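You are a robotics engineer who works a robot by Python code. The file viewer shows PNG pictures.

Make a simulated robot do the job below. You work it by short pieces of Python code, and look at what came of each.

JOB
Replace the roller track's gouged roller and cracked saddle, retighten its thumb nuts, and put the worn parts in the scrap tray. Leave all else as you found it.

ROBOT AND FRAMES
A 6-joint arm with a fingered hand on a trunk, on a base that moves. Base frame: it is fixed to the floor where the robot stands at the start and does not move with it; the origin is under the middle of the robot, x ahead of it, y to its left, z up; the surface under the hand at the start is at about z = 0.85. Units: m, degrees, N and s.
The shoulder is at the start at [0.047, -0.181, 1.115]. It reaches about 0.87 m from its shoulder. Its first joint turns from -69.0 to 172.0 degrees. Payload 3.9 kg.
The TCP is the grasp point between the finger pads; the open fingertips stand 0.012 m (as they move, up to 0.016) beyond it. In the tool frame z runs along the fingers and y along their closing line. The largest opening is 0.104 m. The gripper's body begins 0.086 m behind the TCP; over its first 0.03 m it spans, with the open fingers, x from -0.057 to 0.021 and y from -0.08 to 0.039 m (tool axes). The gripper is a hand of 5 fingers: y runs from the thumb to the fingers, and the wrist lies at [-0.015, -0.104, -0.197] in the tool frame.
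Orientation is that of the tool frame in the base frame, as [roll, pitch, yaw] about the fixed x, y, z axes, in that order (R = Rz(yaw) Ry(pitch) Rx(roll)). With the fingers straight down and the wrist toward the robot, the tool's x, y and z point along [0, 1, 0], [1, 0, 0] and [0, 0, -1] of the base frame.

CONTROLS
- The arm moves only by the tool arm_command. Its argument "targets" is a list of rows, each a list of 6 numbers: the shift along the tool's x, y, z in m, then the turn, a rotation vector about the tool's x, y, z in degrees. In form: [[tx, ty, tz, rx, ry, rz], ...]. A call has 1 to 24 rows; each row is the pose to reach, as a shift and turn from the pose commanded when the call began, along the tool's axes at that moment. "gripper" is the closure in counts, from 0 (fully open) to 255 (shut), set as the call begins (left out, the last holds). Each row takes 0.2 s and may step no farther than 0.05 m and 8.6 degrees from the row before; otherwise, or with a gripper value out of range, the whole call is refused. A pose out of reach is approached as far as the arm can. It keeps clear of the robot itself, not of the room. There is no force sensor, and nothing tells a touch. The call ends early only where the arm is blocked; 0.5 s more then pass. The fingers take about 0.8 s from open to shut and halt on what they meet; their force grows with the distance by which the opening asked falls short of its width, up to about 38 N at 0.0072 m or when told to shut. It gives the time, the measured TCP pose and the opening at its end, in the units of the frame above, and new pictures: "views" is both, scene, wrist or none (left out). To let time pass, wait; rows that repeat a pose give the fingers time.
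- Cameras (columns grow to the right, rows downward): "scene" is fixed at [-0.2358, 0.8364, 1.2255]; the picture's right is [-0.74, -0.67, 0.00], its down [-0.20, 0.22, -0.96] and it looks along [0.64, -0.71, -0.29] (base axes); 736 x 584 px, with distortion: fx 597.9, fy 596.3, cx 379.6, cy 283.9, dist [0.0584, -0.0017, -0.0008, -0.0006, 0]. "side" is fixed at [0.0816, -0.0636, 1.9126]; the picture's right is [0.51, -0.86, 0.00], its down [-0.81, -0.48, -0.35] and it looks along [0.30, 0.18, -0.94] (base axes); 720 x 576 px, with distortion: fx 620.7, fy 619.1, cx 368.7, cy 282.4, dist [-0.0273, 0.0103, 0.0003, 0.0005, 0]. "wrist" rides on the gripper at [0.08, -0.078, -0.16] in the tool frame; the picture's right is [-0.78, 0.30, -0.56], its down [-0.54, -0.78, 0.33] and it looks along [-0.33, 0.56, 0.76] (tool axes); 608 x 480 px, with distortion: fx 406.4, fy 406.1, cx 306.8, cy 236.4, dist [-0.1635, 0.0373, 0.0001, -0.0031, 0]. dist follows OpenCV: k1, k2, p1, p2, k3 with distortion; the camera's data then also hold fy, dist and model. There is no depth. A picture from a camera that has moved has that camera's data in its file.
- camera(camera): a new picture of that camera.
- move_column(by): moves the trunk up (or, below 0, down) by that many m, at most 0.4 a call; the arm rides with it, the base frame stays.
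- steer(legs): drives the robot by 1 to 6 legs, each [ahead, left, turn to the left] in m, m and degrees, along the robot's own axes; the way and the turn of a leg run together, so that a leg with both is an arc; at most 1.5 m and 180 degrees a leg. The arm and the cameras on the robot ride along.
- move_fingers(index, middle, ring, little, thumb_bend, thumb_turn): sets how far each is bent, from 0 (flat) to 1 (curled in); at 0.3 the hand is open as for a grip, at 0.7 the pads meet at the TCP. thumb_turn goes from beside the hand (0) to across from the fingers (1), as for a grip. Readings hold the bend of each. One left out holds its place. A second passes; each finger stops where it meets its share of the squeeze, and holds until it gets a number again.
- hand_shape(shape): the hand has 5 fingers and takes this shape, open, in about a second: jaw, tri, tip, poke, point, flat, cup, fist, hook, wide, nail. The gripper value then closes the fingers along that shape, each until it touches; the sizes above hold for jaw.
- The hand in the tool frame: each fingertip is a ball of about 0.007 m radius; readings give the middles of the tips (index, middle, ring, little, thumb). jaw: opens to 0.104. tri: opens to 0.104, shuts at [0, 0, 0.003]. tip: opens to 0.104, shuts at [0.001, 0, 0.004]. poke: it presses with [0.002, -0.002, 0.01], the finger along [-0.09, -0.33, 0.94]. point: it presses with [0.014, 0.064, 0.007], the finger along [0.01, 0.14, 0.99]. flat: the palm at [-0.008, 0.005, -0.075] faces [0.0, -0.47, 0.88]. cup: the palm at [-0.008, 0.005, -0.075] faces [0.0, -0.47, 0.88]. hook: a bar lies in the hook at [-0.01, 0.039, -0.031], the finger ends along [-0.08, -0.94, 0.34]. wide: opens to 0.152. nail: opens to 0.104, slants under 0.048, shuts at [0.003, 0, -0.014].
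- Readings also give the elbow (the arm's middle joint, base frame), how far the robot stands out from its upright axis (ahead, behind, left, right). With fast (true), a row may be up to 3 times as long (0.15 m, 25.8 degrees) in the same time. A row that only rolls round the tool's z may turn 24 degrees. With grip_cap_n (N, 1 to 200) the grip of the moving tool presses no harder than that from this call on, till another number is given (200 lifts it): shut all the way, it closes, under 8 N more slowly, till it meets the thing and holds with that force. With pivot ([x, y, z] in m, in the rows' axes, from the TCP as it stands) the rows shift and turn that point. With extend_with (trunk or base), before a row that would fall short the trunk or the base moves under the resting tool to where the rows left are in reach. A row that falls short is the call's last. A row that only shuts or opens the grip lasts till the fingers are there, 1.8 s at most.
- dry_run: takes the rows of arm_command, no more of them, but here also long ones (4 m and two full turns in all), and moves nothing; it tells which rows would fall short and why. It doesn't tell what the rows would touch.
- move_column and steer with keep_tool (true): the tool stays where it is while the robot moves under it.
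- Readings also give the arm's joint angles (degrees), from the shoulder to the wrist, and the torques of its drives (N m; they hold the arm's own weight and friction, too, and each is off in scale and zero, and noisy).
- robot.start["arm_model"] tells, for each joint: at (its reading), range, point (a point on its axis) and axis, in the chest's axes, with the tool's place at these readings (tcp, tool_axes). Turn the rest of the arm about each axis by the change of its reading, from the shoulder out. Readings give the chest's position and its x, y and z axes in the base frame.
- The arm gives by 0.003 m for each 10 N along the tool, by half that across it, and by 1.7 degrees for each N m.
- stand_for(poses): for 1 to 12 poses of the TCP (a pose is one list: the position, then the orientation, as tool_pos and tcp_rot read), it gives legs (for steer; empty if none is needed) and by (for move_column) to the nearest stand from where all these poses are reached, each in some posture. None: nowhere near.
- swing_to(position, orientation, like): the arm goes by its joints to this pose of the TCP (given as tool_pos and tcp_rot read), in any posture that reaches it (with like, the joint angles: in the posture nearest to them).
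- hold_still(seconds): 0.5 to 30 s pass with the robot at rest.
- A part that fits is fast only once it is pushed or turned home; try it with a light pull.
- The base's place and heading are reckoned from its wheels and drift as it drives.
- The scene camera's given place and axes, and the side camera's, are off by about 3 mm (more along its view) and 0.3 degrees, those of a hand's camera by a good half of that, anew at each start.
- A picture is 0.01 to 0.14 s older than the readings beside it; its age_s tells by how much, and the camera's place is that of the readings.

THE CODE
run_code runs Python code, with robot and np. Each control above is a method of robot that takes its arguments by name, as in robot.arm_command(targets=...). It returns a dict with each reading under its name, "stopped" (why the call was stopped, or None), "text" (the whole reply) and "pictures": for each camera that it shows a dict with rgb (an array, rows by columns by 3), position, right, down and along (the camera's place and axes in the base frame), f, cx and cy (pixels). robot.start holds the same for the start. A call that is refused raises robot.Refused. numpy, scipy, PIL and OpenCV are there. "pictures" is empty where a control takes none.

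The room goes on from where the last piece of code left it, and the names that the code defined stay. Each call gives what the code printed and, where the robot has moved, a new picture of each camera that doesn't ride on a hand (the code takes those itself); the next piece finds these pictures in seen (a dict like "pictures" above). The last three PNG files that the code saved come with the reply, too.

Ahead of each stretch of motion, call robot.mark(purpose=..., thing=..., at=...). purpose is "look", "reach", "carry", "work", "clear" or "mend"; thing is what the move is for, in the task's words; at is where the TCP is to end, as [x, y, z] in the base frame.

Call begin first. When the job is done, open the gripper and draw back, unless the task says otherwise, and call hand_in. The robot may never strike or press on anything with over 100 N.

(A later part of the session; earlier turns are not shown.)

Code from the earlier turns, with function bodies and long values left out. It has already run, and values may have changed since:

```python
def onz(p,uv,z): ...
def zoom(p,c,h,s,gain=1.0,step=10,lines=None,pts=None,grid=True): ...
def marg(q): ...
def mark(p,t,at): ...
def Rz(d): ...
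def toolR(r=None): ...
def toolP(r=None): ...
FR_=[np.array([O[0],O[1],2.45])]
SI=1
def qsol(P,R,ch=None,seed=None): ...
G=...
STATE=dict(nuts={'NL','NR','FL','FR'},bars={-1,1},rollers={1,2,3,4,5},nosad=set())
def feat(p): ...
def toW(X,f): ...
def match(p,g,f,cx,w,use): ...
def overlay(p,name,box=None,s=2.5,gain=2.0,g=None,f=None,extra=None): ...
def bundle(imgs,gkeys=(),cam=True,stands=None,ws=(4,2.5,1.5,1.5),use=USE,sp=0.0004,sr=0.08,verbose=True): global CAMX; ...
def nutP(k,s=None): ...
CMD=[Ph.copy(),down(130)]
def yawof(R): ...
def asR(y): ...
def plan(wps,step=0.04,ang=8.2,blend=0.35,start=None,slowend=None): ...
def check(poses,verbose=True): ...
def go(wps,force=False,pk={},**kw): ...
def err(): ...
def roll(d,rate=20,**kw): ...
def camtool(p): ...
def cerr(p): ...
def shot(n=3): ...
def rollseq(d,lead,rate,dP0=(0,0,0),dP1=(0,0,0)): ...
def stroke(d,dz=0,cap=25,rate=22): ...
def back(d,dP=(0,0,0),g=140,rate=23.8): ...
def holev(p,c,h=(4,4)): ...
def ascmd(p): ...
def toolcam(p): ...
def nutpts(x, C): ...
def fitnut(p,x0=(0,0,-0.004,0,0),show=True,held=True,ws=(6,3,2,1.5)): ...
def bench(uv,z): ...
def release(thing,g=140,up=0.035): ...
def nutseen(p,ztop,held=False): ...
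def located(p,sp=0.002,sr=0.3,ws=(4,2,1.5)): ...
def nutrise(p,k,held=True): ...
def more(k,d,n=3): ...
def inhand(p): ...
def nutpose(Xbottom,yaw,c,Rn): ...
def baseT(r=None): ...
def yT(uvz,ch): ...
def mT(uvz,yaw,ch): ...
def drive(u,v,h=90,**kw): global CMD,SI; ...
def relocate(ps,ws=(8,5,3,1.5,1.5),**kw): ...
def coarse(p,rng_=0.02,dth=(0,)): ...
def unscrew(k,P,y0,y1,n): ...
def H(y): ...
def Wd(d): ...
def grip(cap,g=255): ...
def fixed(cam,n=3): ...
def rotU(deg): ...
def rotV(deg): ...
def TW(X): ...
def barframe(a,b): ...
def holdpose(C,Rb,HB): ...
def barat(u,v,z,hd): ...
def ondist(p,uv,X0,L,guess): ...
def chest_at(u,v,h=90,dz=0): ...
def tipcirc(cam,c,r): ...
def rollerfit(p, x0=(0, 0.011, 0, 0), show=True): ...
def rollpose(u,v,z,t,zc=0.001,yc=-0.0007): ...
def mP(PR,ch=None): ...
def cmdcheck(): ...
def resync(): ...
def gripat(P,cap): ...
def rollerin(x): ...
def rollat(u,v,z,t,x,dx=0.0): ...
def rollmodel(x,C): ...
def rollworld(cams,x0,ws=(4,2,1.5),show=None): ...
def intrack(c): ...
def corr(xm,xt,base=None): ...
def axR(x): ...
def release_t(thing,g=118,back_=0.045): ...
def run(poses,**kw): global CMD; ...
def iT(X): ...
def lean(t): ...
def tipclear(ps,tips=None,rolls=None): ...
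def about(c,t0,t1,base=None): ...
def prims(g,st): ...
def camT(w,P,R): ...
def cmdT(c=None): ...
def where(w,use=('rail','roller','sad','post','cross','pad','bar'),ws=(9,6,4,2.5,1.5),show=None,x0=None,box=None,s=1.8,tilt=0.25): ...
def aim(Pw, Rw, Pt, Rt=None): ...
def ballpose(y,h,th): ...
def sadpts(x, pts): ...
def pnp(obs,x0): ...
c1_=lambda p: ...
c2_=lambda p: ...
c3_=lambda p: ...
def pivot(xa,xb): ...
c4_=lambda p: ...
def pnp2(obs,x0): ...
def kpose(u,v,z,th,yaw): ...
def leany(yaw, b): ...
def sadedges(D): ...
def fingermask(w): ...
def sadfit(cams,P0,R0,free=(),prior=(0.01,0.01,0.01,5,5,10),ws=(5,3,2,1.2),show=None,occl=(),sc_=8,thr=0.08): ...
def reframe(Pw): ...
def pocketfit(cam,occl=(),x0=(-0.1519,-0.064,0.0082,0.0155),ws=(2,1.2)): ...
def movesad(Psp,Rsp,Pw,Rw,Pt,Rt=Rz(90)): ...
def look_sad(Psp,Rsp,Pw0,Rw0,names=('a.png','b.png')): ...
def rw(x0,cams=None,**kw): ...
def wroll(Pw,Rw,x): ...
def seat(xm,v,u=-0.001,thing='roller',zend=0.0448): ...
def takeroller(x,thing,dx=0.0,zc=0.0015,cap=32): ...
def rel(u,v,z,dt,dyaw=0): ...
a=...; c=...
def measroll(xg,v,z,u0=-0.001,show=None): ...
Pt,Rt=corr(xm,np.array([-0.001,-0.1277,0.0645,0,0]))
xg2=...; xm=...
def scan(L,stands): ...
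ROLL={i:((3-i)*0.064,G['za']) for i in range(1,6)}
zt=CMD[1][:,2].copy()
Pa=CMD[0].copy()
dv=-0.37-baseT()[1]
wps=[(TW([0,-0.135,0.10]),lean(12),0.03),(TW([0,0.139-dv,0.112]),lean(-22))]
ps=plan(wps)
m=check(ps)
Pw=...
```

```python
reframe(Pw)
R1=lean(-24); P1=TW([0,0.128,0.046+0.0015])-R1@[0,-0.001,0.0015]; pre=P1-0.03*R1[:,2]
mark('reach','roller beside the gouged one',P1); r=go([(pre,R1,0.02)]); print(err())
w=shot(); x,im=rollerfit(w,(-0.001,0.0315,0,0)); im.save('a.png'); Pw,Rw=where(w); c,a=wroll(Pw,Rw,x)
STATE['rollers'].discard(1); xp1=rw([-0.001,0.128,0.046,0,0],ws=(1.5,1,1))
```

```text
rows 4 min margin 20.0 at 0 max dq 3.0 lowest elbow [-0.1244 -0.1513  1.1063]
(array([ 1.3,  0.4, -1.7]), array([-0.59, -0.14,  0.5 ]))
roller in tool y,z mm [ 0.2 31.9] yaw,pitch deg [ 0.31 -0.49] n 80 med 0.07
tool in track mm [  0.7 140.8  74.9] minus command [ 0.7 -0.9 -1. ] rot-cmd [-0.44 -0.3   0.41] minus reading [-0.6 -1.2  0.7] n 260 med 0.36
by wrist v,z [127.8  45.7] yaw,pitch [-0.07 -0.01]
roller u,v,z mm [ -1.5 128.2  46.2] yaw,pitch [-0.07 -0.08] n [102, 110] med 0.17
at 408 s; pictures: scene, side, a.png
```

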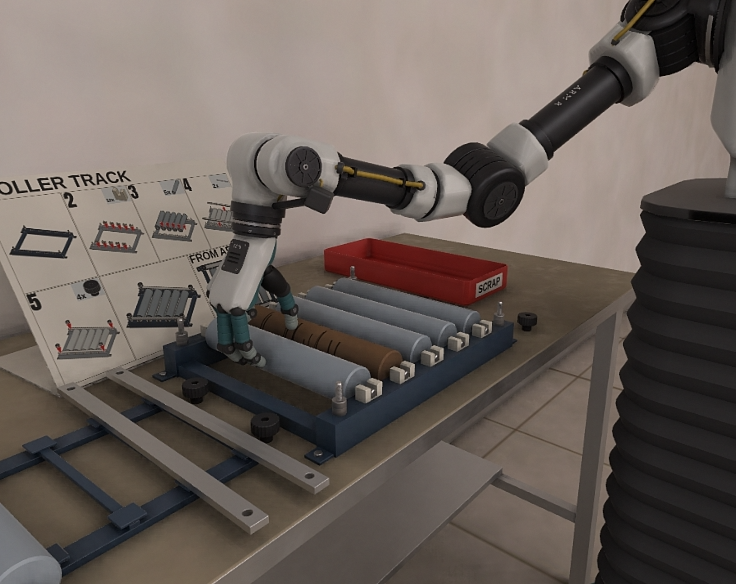

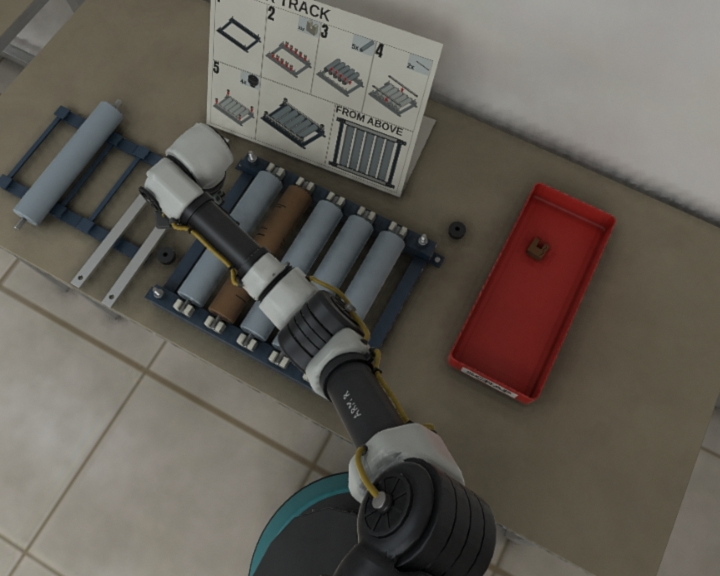

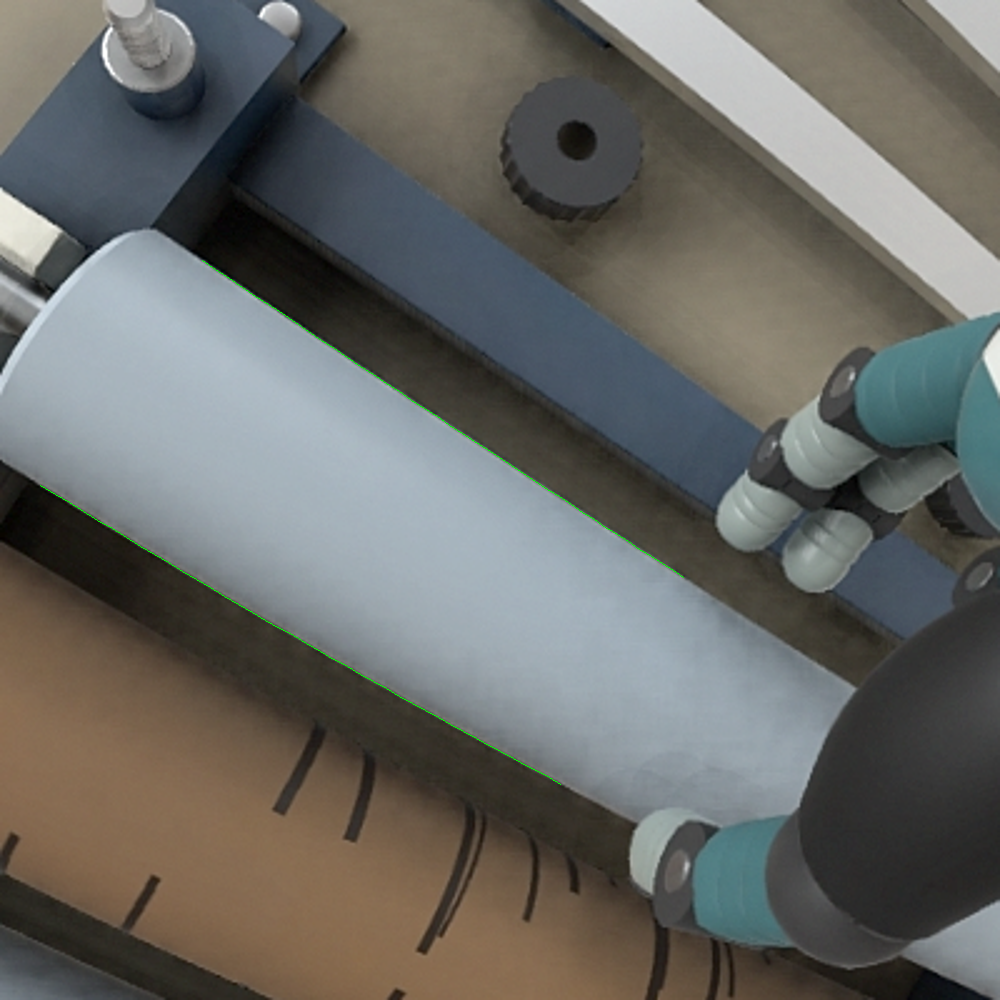

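```python
xg=takeroller(x,'roller beside the gouged one',dx=0.0012)
GR=(CMD[0].copy(),CMD[1].copy()); cg=CMD[0]+CMD[1]@[0,xg[0],xg[1]]; c0T=np.array([-0.0013,0.128,0.046])
mark('carry','roller beside the gouged one',rel(-0.001,0.158,0.045,0)[0])
wps=[rel(-0.0013,0.128,0.071,0)+(0.011,),rel(-0.0013,0.140,0.079,0)+(0.015,),rel(-0.001,0.1565,0.072,0)+(0.015,)]
ps=plan(wps); m=check(ps)
if m>3 and abs(xg[1]-0.002)<0.003:
    r=run(ps); print(err()); xg2,xm,xf=measroll(xg,0.157,0.07,show='b.png')
```

```text
(array([ 1.9,  0.3, -2.1]), array([-0.59, -0.24,  0.3 ])) 0.0369
roller in tool y,z mm [-0.3  0.5] yaw,pitch deg [ 0.09 -0.5 ] n 74 med 0.04
rows 6 min margin 23.5 at 2 max dq 6.0 lowest elbow [-0.1258 -0.164   1.0949]
(array([ 1.6, -1.9, -1.9]), array([-0.59, -0.14,  0.4 ]))
roller in tool y,z mm [0.1 0.4] yaw,pitch deg [0.61 0.2 ] n 74 med 0.05
tool in track mm [  0.6 155.9  73. ] minus command [ 1.5 -2.8 -0.6] rot-cmd [-0.27  0.01  0.48] minus reading [ 0.1 -0.9  1.2] n 172 med 0.28
by wrist v,z [155.9  72.6] yaw,pitch [0.01 0.42]
roller u,v,z mm [ -0.  156.8  72.5] yaw,pitch [0.38 0.73] n [95, 112] med 0.15
at 412 s; pictures: scene, side, b.png
```

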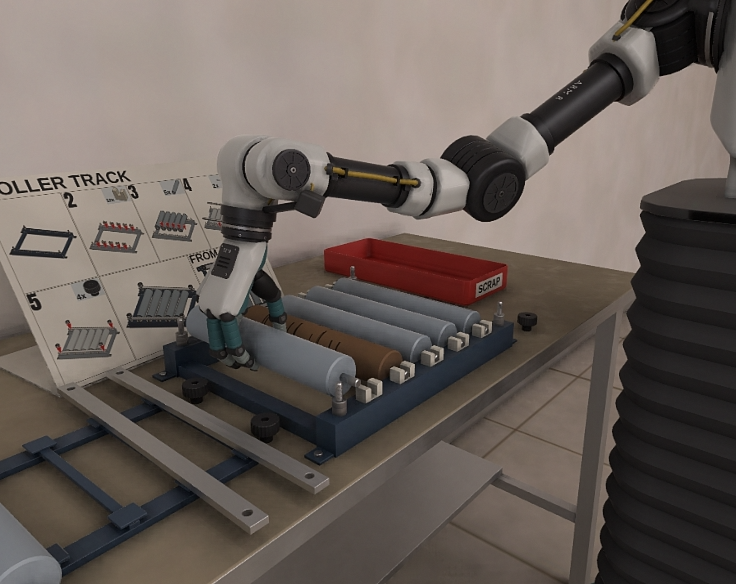

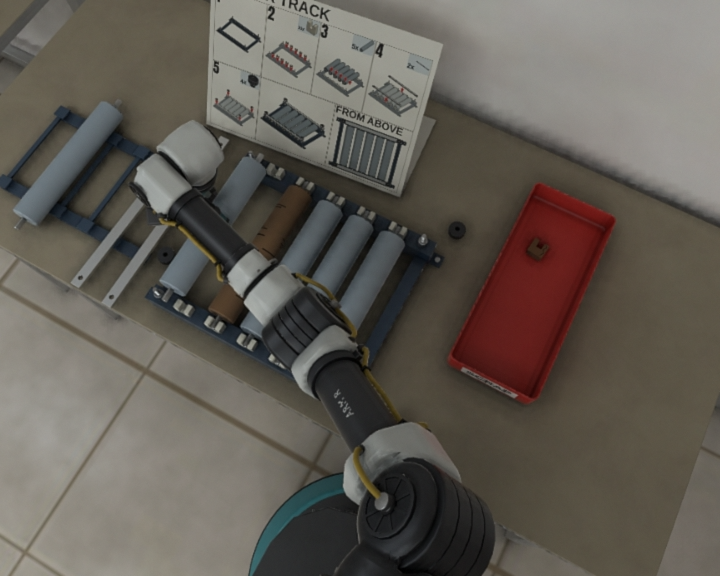

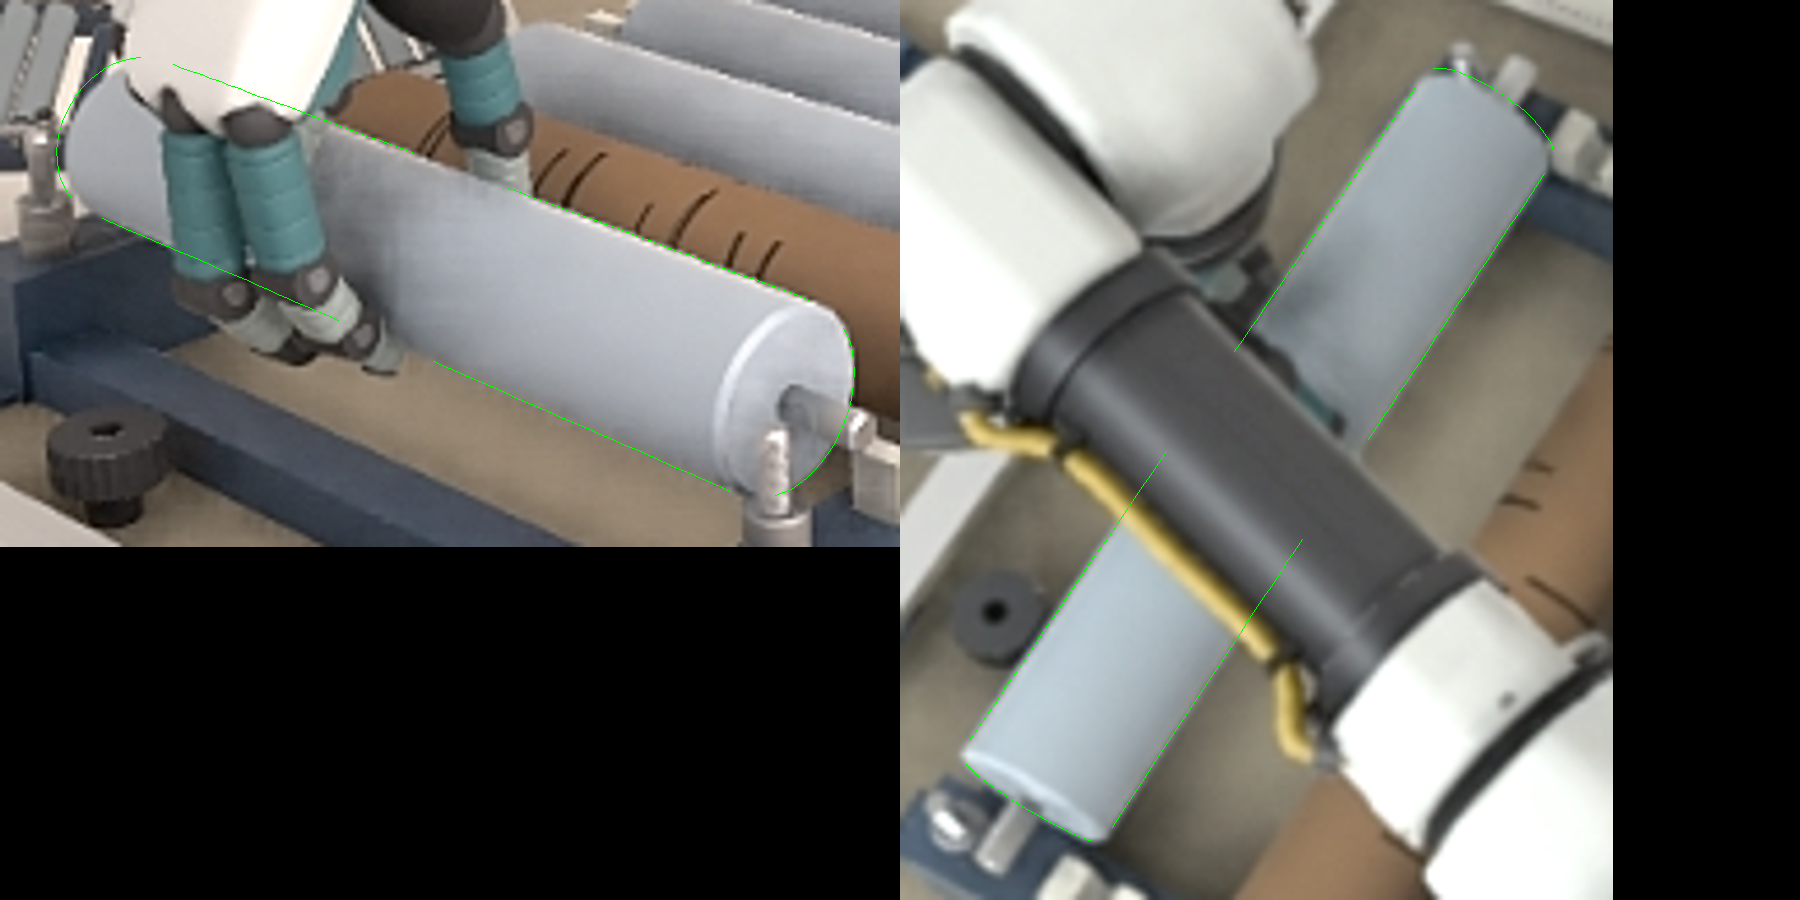

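```python
xm=(xm+xf)/2; r=seat(xm,0.1572,thing='roller beside the gouged one',zend=0.0438)
xg2,xm,xf=measroll(xg2,0.157,0.045)
if abs(xf[2]-0.045)<0.0015:
    zt=CMD[1][:,2].copy(); Pa=CMD[0].copy(); mark('clear','roller beside the gouged one',Pa-zt*0.03)
    r=run([(Pa-zt*s,CMD[1]) for s in (0.0005,0.0015,0.012,0.028)],gripper=122)
    ROLL[1]=(0.157,0.045); STATE['extra']={(-0.001,0.157,0.045)}
    R2=lean(-24); P2=TW([-0.001,0.064+0.001,0.046+0.0012])-R2@[0,-0.001,0.0015]; pre=P2-0.03*R2[:,2]
    wps=[(TW([0,0.166,0.100]),lean(-20),0.03),(TW([0,0.125,0.106]),lean(-18)),(TW([0,0.084,0.098]),lean(-22)),(pre,R2,0.02)]
    ps=plan(wps); m=check(ps); print(np.c_[iT(np.array([p for p,_ in ps])).round(4)*1e3,tipclear(ps)])
    if m>5 and tipclear(ps).min()>4:
        mark('reach','gouged roller',P2); r=run(ps); print(err())
        w=shot(); x,im=rollerfit(w,(-0.001,0.0315,0,0)); im.save('a.png'); Pw,Rw=where(w); wroll(Pw,Rw,x); xp1=rw([-0.001,0.157,0.045,0,0])
```

```text
(array([ 2.4, -0.5,  0.1]), array([-0.55, -0.81,  0.09]))
roller in tool y,z mm [0.4 0.2] yaw,pitch deg [ 0.48 -0.51] n 74 med 0.04
tool in track mm [  0.3 157.6  45.6] minus command [ 2.1 -2.1  0.7] rot-cmd [-0.25 -0.56  0.19] minus reading [-0.2 -1.5  0.6] n 149 med 0.25
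by wrist v,z [157.9  45.3] yaw,pitch [-0.65 -0.28]
roller u,v,z mm [ -2.5 158.3  45.4] yaw,pitch [-0.67 -0.03] n [88, 106] med 0.17
rows 6 min margin 19.9 at 4 max dq 14.0 lowest elbow [-0.0852 -0.2266  1.0795]
[[ -1.1 169.4  80.2  13.7  52.4 110.5 172.2 234.9]
 [ -0.1 155.   98.9  15.6  52.  103.4 162.4 223.8]
 [  0.  123.  103.5  11.2  39.   78.5 134.  194.1]
 [ -0.1  91.4  96.5  17.8  29.7  51.5 103.4 162.6]
 [ -0.7  80.2  82.   19.1  17.3  34.4  87.9 148.5]
 [ -1.   78.7  75.6  18.5  13.5  29.1  84.4 145.6]]
(array([-2.7, -2.8, -1.2]), array([-0.38, -0.32,  0.5 ]))
roller in tool y,z mm [ 1.7 33.1] yaw,pitch deg [ 0.13 -0.96] n 76 med 0.07
tool in track mm [-3.3 76.6 75.5] minus command [-2.3 -2.1 -0.1] rot-cmd [-0.2  -0.3   0.33] minus reading [0.6 0.5 1.1] n 205 med 0.36
by wrist v,z [64.6 44.6] yaw,pitch [-0.18 -0.52]
roller u,v,z mm [ -3.2 158.2  45.3] yaw,pitch [-0.72 -0.07] n [119, 63] med 0.13
at 419 s; pictures: scene, side, a.png
```

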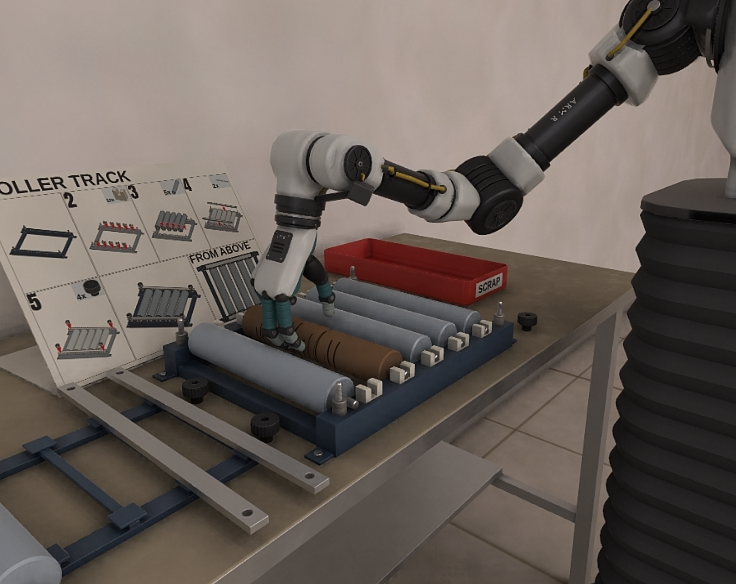

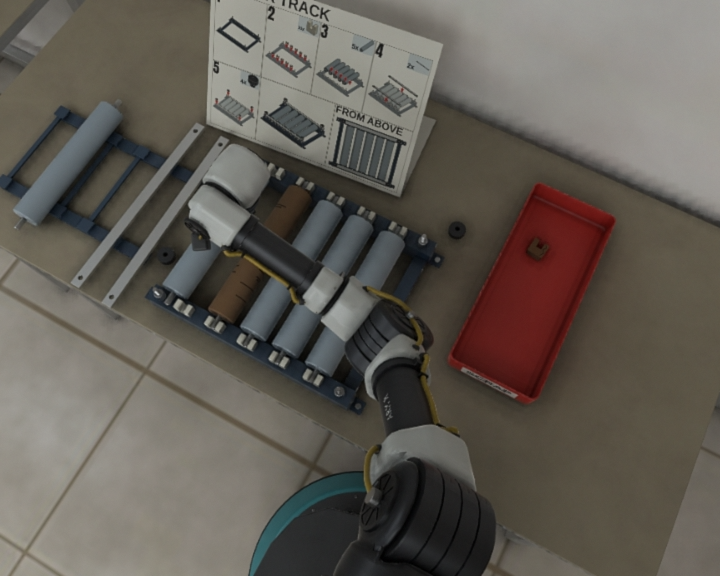

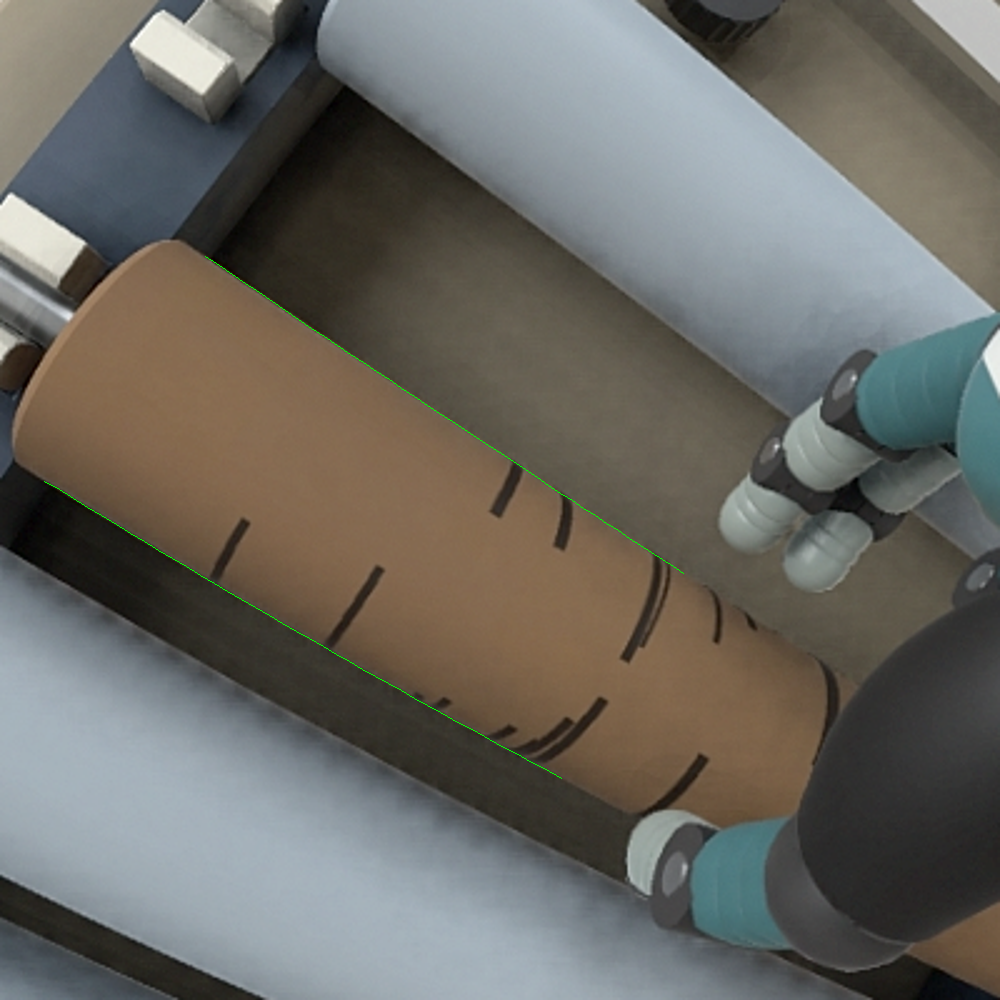

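```python
x[1]-=0.001; xg=takeroller(x,'gouged roller',dx=-0.0025); STATE['rollers'].discard(2)
GR=(CMD[0].copy(),CMD[1].copy()); cg=CMD[0]+CMD[1]@[0,xg[0],xg[1]]; c0T=np.array([-0.0013,0.064,0.046])
mark('carry','gouged roller',TW([0.16,-0.415,0.03]))
wps=[rel(-0.0013,0.064,0.073,0)+(0.011,),rel(0,0.064,0.122,-3)+(0.03,)]
ps=plan(wps); m=check(ps)
if m>3 and abs(xg[1]-0.002)<0.003:
    r=run(ps); print(err()); w=shot(); xg2,im=rollerfit(w,xg); im.save('a.png')
sd=fixed('side',8); zoom(sd,(533,293),(100,125),4.4,1.8,step=10).save('b.png')
```

```text
(array([ 1.2, -0.4, -0.2]), array([-0.38, -0.32,  0.5 ])) 0.0358
roller in tool y,z mm [-1.7  0.8] yaw,pitch deg [ 0.2  -0.57] n 74 med 0.09
rows 6 min margin 11.3 at 5 max dq 5.0 lowest elbow [-0.087  -0.2393  1.0734]
(array([ 0.6, -0.6, -0.3]), array([-0.27, -0.42,  0.5 ]))
roller in tool y,z mm [-2.9 -1.2] yaw,pitch deg [ 0.06 -0.82] n 69 med 0.07
at 423 s; pictures: scene, side, a.png, b.png
```

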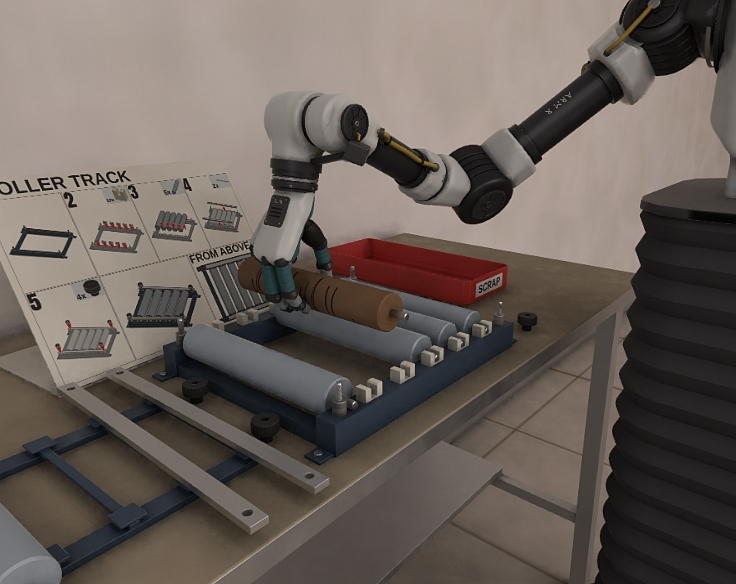

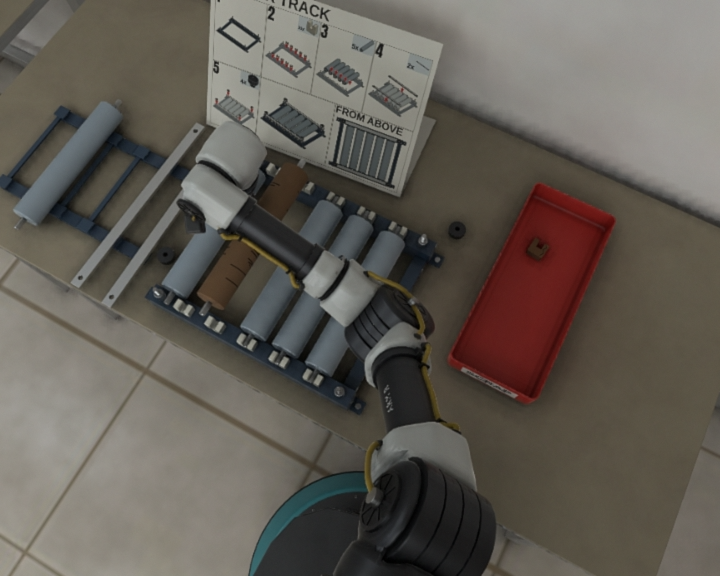

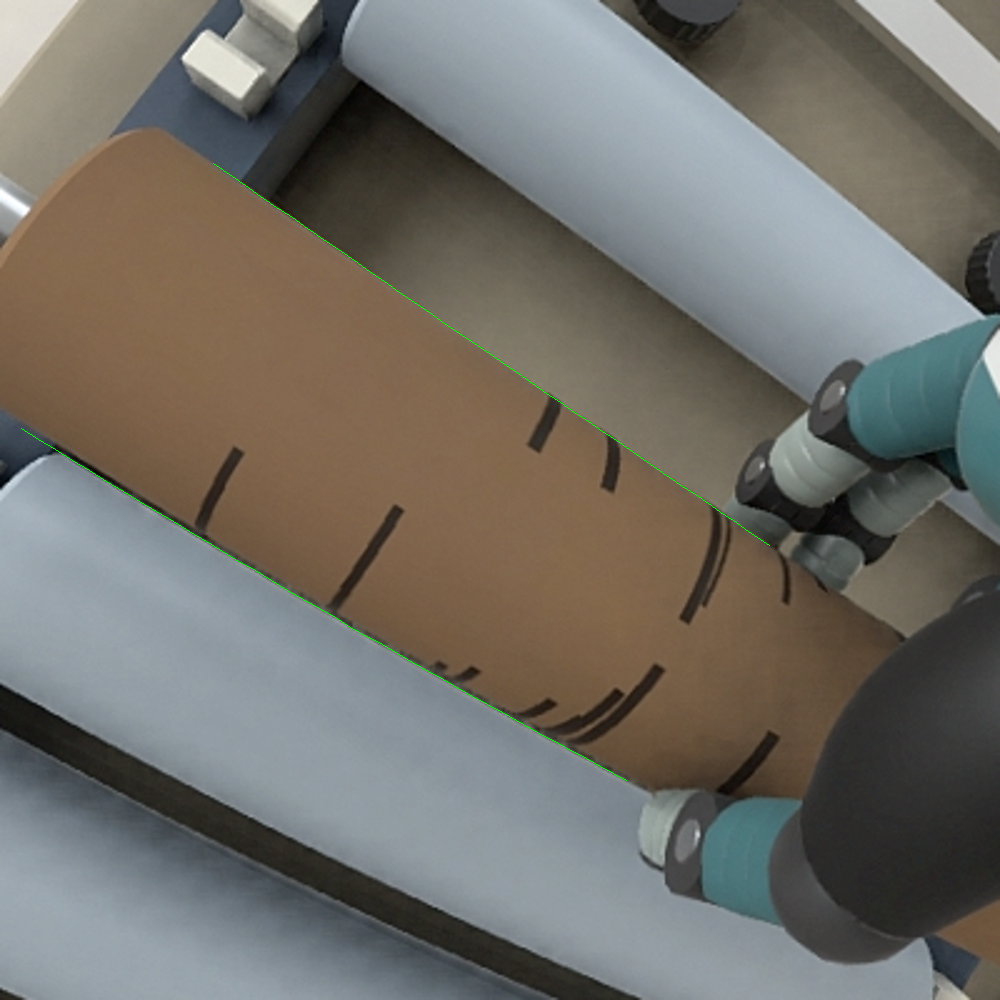

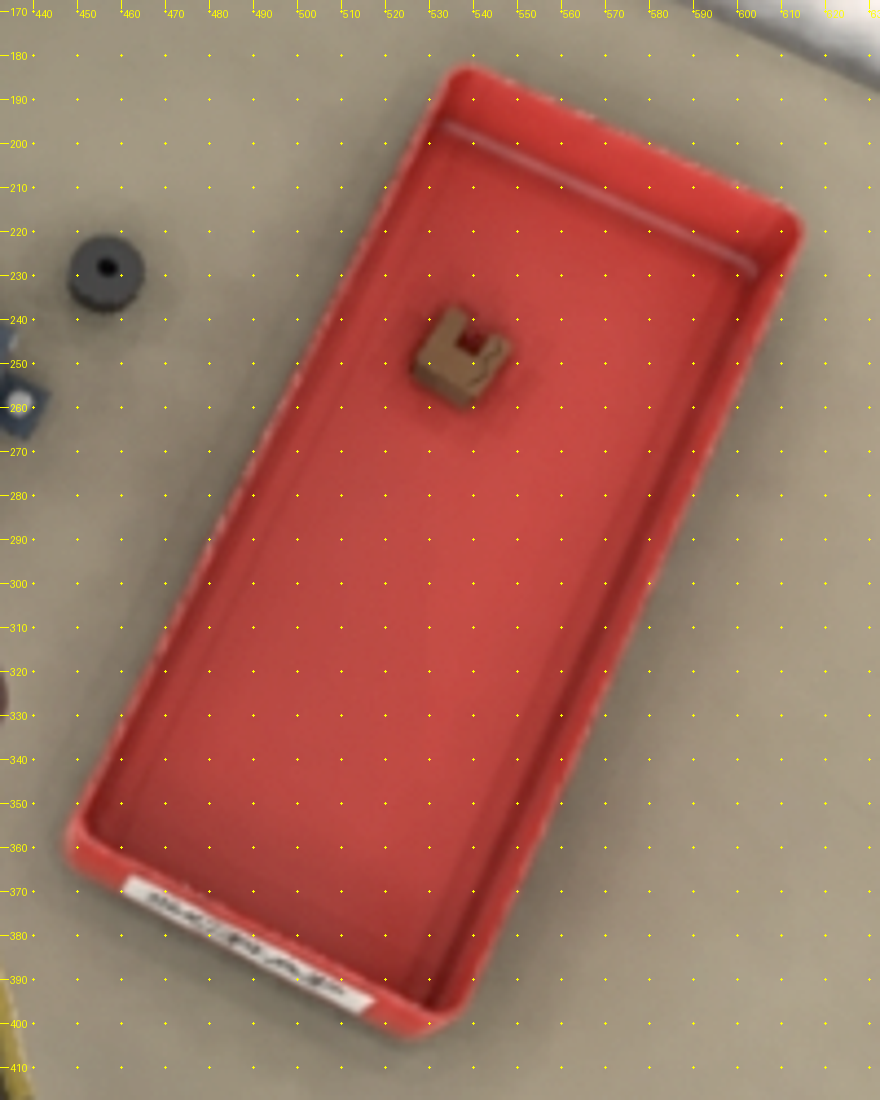

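```python
cc=lambda p:np.array(p)/4.4+[433,168]-0.5
print('saddle',[(onz(sd,cc(p),0.018)[:2]*1e3).round(0) for p in [(455,306),(512,348),(474,398),(417,358)]])
print('rim',[(onz(sd,cc(p),0.055)[:2]*1e3).round(0) for p in [(440,85),(78,810),(100,852),(420,1008),(470,990),(798,245),(775,198),(490,72)]])
r=drive(-0.46,-0.735,89.9); resync(); w=shot(); xg2,im=rollerfit(w,xg2); zoom(w,(304,240),(304,240),1.8,1.5,grid=False).save('a.png')
Pc,Rc=cmdT(); c,a=wroll(Pc,Rc,xg2); xf=rw([c[0],c[1],c[2],a[1],a[2]],ws=(6,4,2,1.5),show='b.png'); print(Pc)
```

```text
saddle [array([ 273., -354.]), array([ 266., -382.]), array([ 238., -377.]), array([ 243., -349.])]
rim [array([ 344., -307.]), array([  -7., -308.]), array([ -18., -323.]), array([ -16., -452.]), array([  -1., -465.]), array([ 345., -465.]), array([ 360., -449.]), array([ 359., -323.])]
leg [-0.36  -0.004 -0.198]
{} None base [-0.4563 -0.725  90.2976] err (array([ 1.1, -9.4, -0.7]), array([-0.47, -0.43,  0.3 ]))
true command - my record (mm) [ 1.4 -9.  -0.7]  reading - record [ 1.1 -9.4 -0.7]
roller in tool y,z mm [-1.4  0.9] yaw,pitch deg [ 0.27 -0.41] n 74 med 0.08
by wrist v,z [-281.9  122.3] yaw,pitch [-0.23 -0.25]
roller u,v,z mm [   7.3 -290.5  123.6] yaw,pitch [2.5  0.78] n [119, 43] med 0.23
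[ 0.0094 -0.2803  0.1225]
at 426 s; pictures: scene, side, a.png, b.png
```

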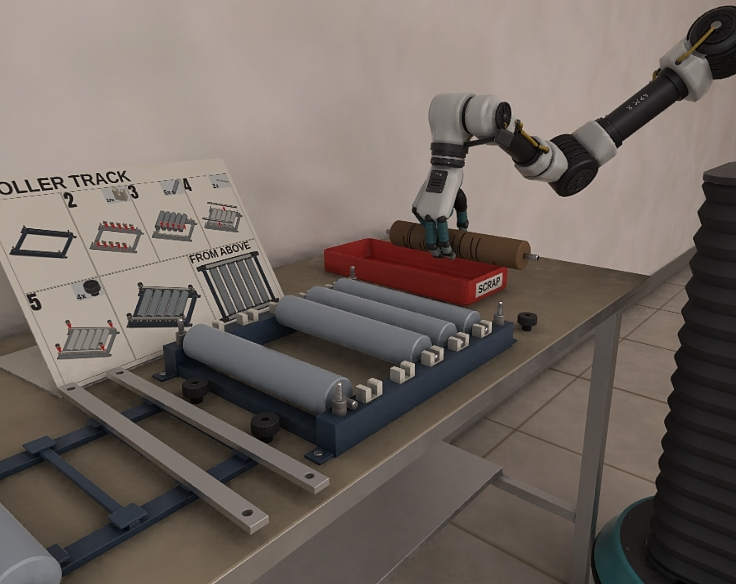

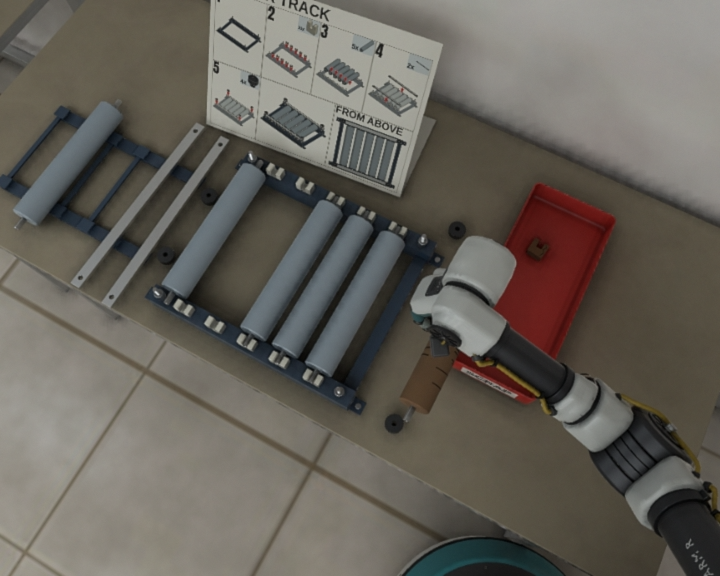

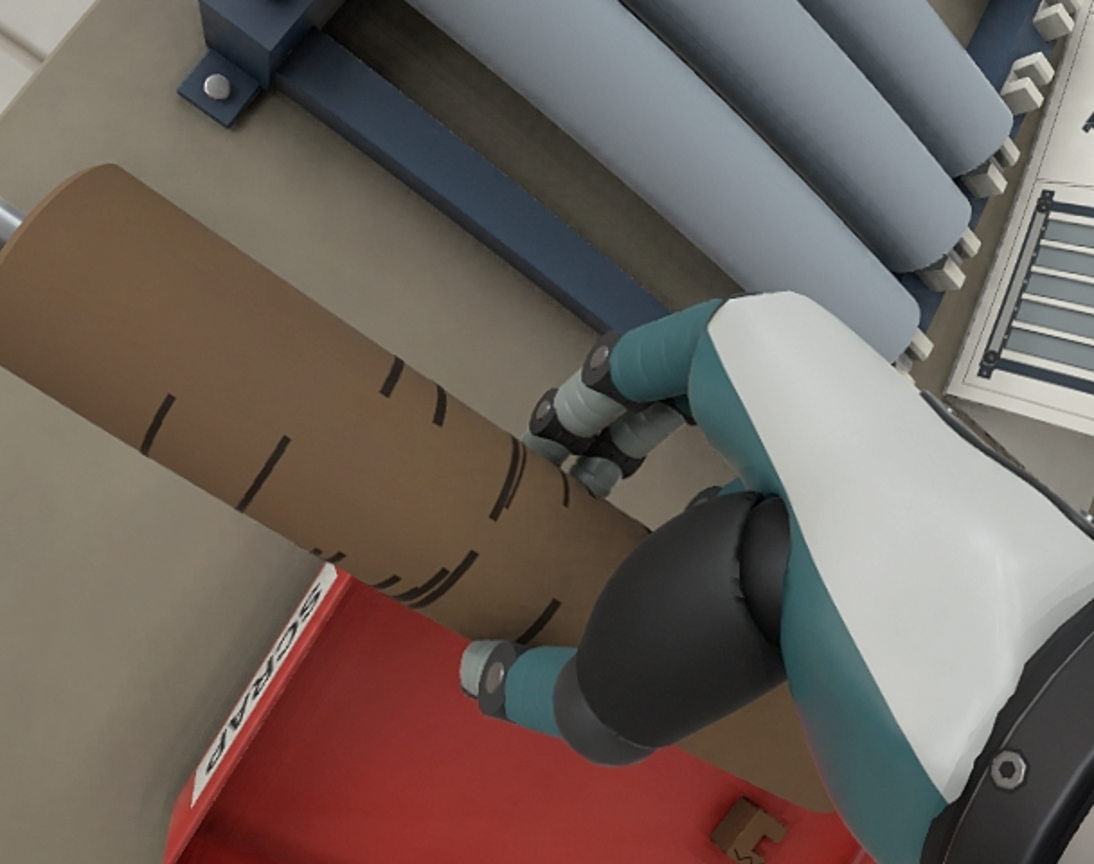

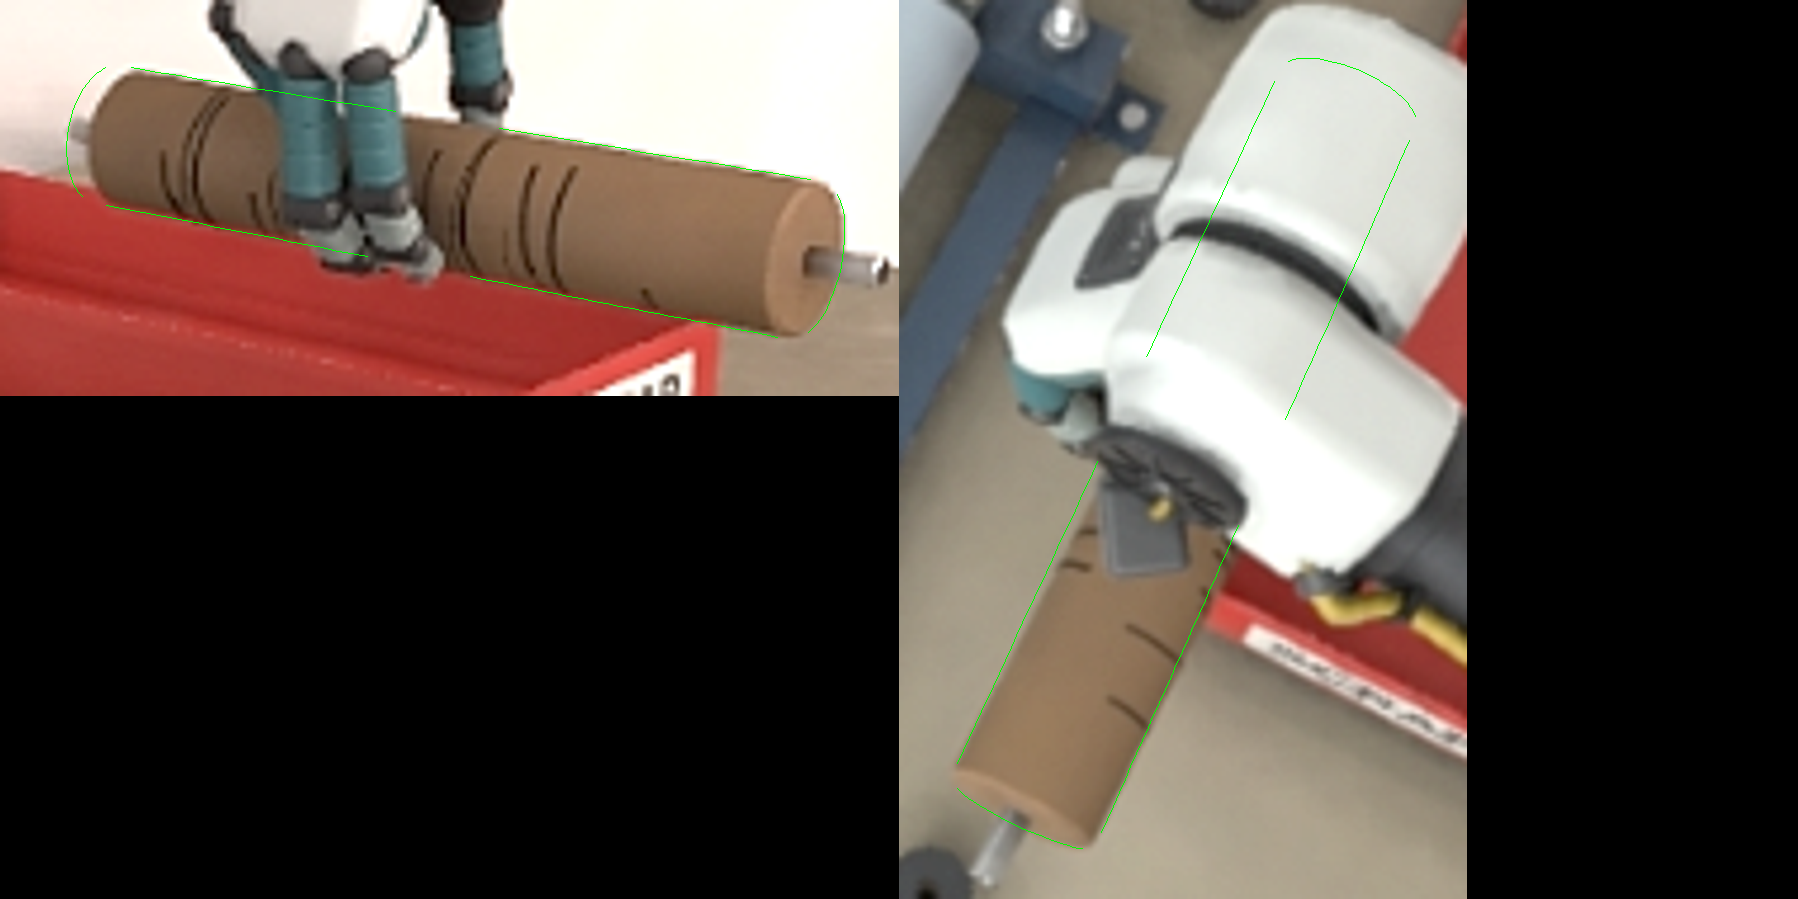

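```python
STATE['extra'].add((0.005,-0.288,0.123)); Pw,Rw=where(w,ws=(14,9,6,4,2.5,1.5),show='a.png'); STATE['extra'].discard((0.005,-0.288,0.123))
reframe(Pw); c,a=wroll(Pw,Rw,xg2); print(c, baseT())
GR=(CMD[0].copy(),CMD[1].copy()); cg=CMD[0]+CMD[1]@[0,xg2[0],xg2[1]]; c0T=c.copy()
wps=[rel(0.12,-0.37,0.118,0,-2),rel(0.171,-0.403,0.10,1,-4.5)+(0.03,),rel(0.171,-0.404,0.086,2,-4.5)+(0.02,)]
ps=plan(wps); m=check(ps); ps2=plan([rel(0.171,-0.404,0.05,6,-4.5)+(0.02,),rel(0.171,-0.404,0.027,8,-4.5)+(0.01,)],start=ps[-1]); m2=check(ps+ps2)
```

```text
tool in track mm [   7.6 -294.6  121.2] minus command [ -1.8 -14.3  -1.3] rot-cmd [-0.34 -0.53  0.21] minus reading [ -1.5 -13.9  -0.6] n 285 med 0.29
by wrist v,z [-296.3  121.1] yaw,pitch [-0.02  0.28]
[ 0.0076 -0.2963  0.1211] [-0.4589 -0.7303 90.2976]
rows 8 min margin 12.5 at 0 max dq 7.0 lowest elbow [-0.0574 -0.5912  1.1006]
rows 14 min margin 12.5 at 0 max dq 7.0 lowest elbow [-0.0574 -0.5912  1.1006]
at 426 s; pictures: a.png
```

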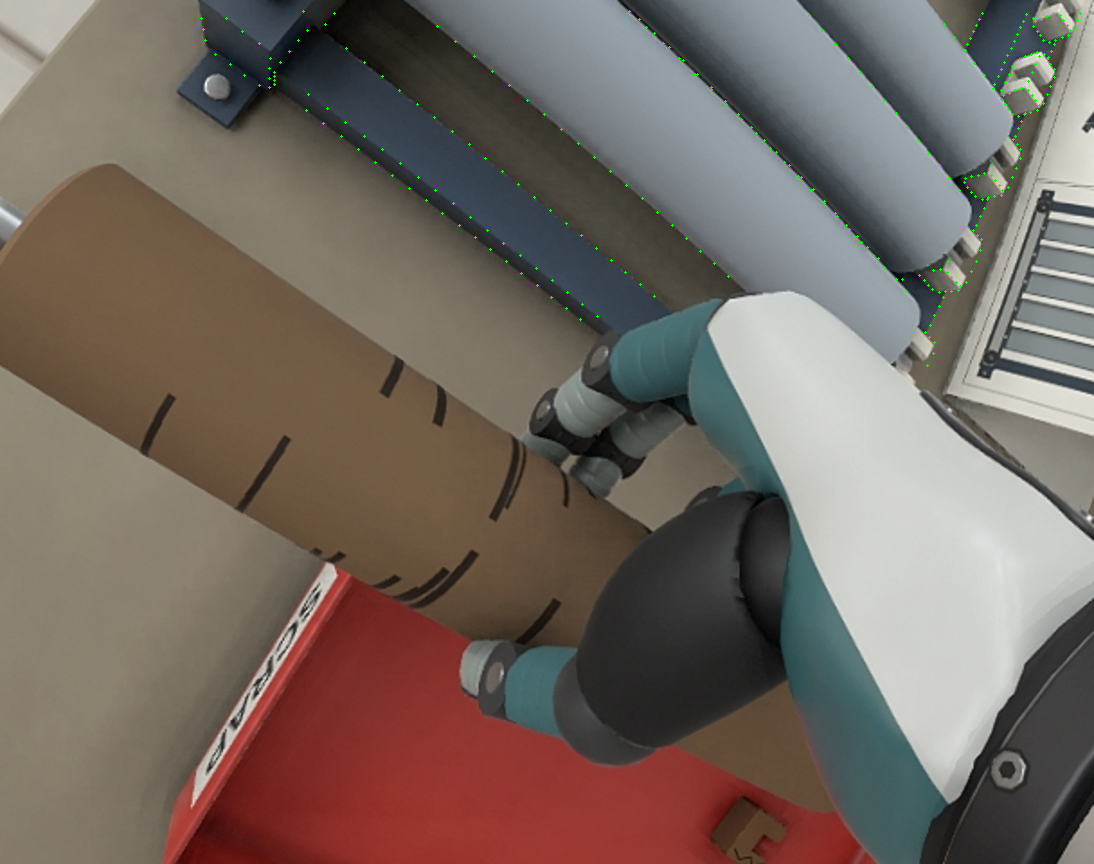

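```python
mark('carry','gouged roller',ps2[-1][0]); r=run(ps); print(err())
w=shot(); xg2,im=rollerfit(w,xg2); c,a=wroll(iT(toolP()),Rz(-FR_[SI][2])@toolR(),xg2)
xf=rw([0.171,c[1],c[2],a[1],a[2]],ws=(3,2,1.5),show='b.png'); zoom(w,(304,240),(304,240),1.8,1.5,grid=False).save('a.png')
```

```text
(array([-0.2,  1. ,  1.5]), array([-0.31, -0.39,  0.3 ]))
roller in tool y,z mm [-0.8  1.3] yaw,pitch deg [ 1.09 -0.03] n 75 med 0.07
by wrist v,z [-402.7   88.1] yaw,pitch [-4.99  0.84]
roller u,v,z mm [ 171.9 -402.5   88.7] yaw,pitch [-6.47  0.94] n [130, 85] med 0.2
at 428 s; pictures: scene, side, b.png, a.png
```

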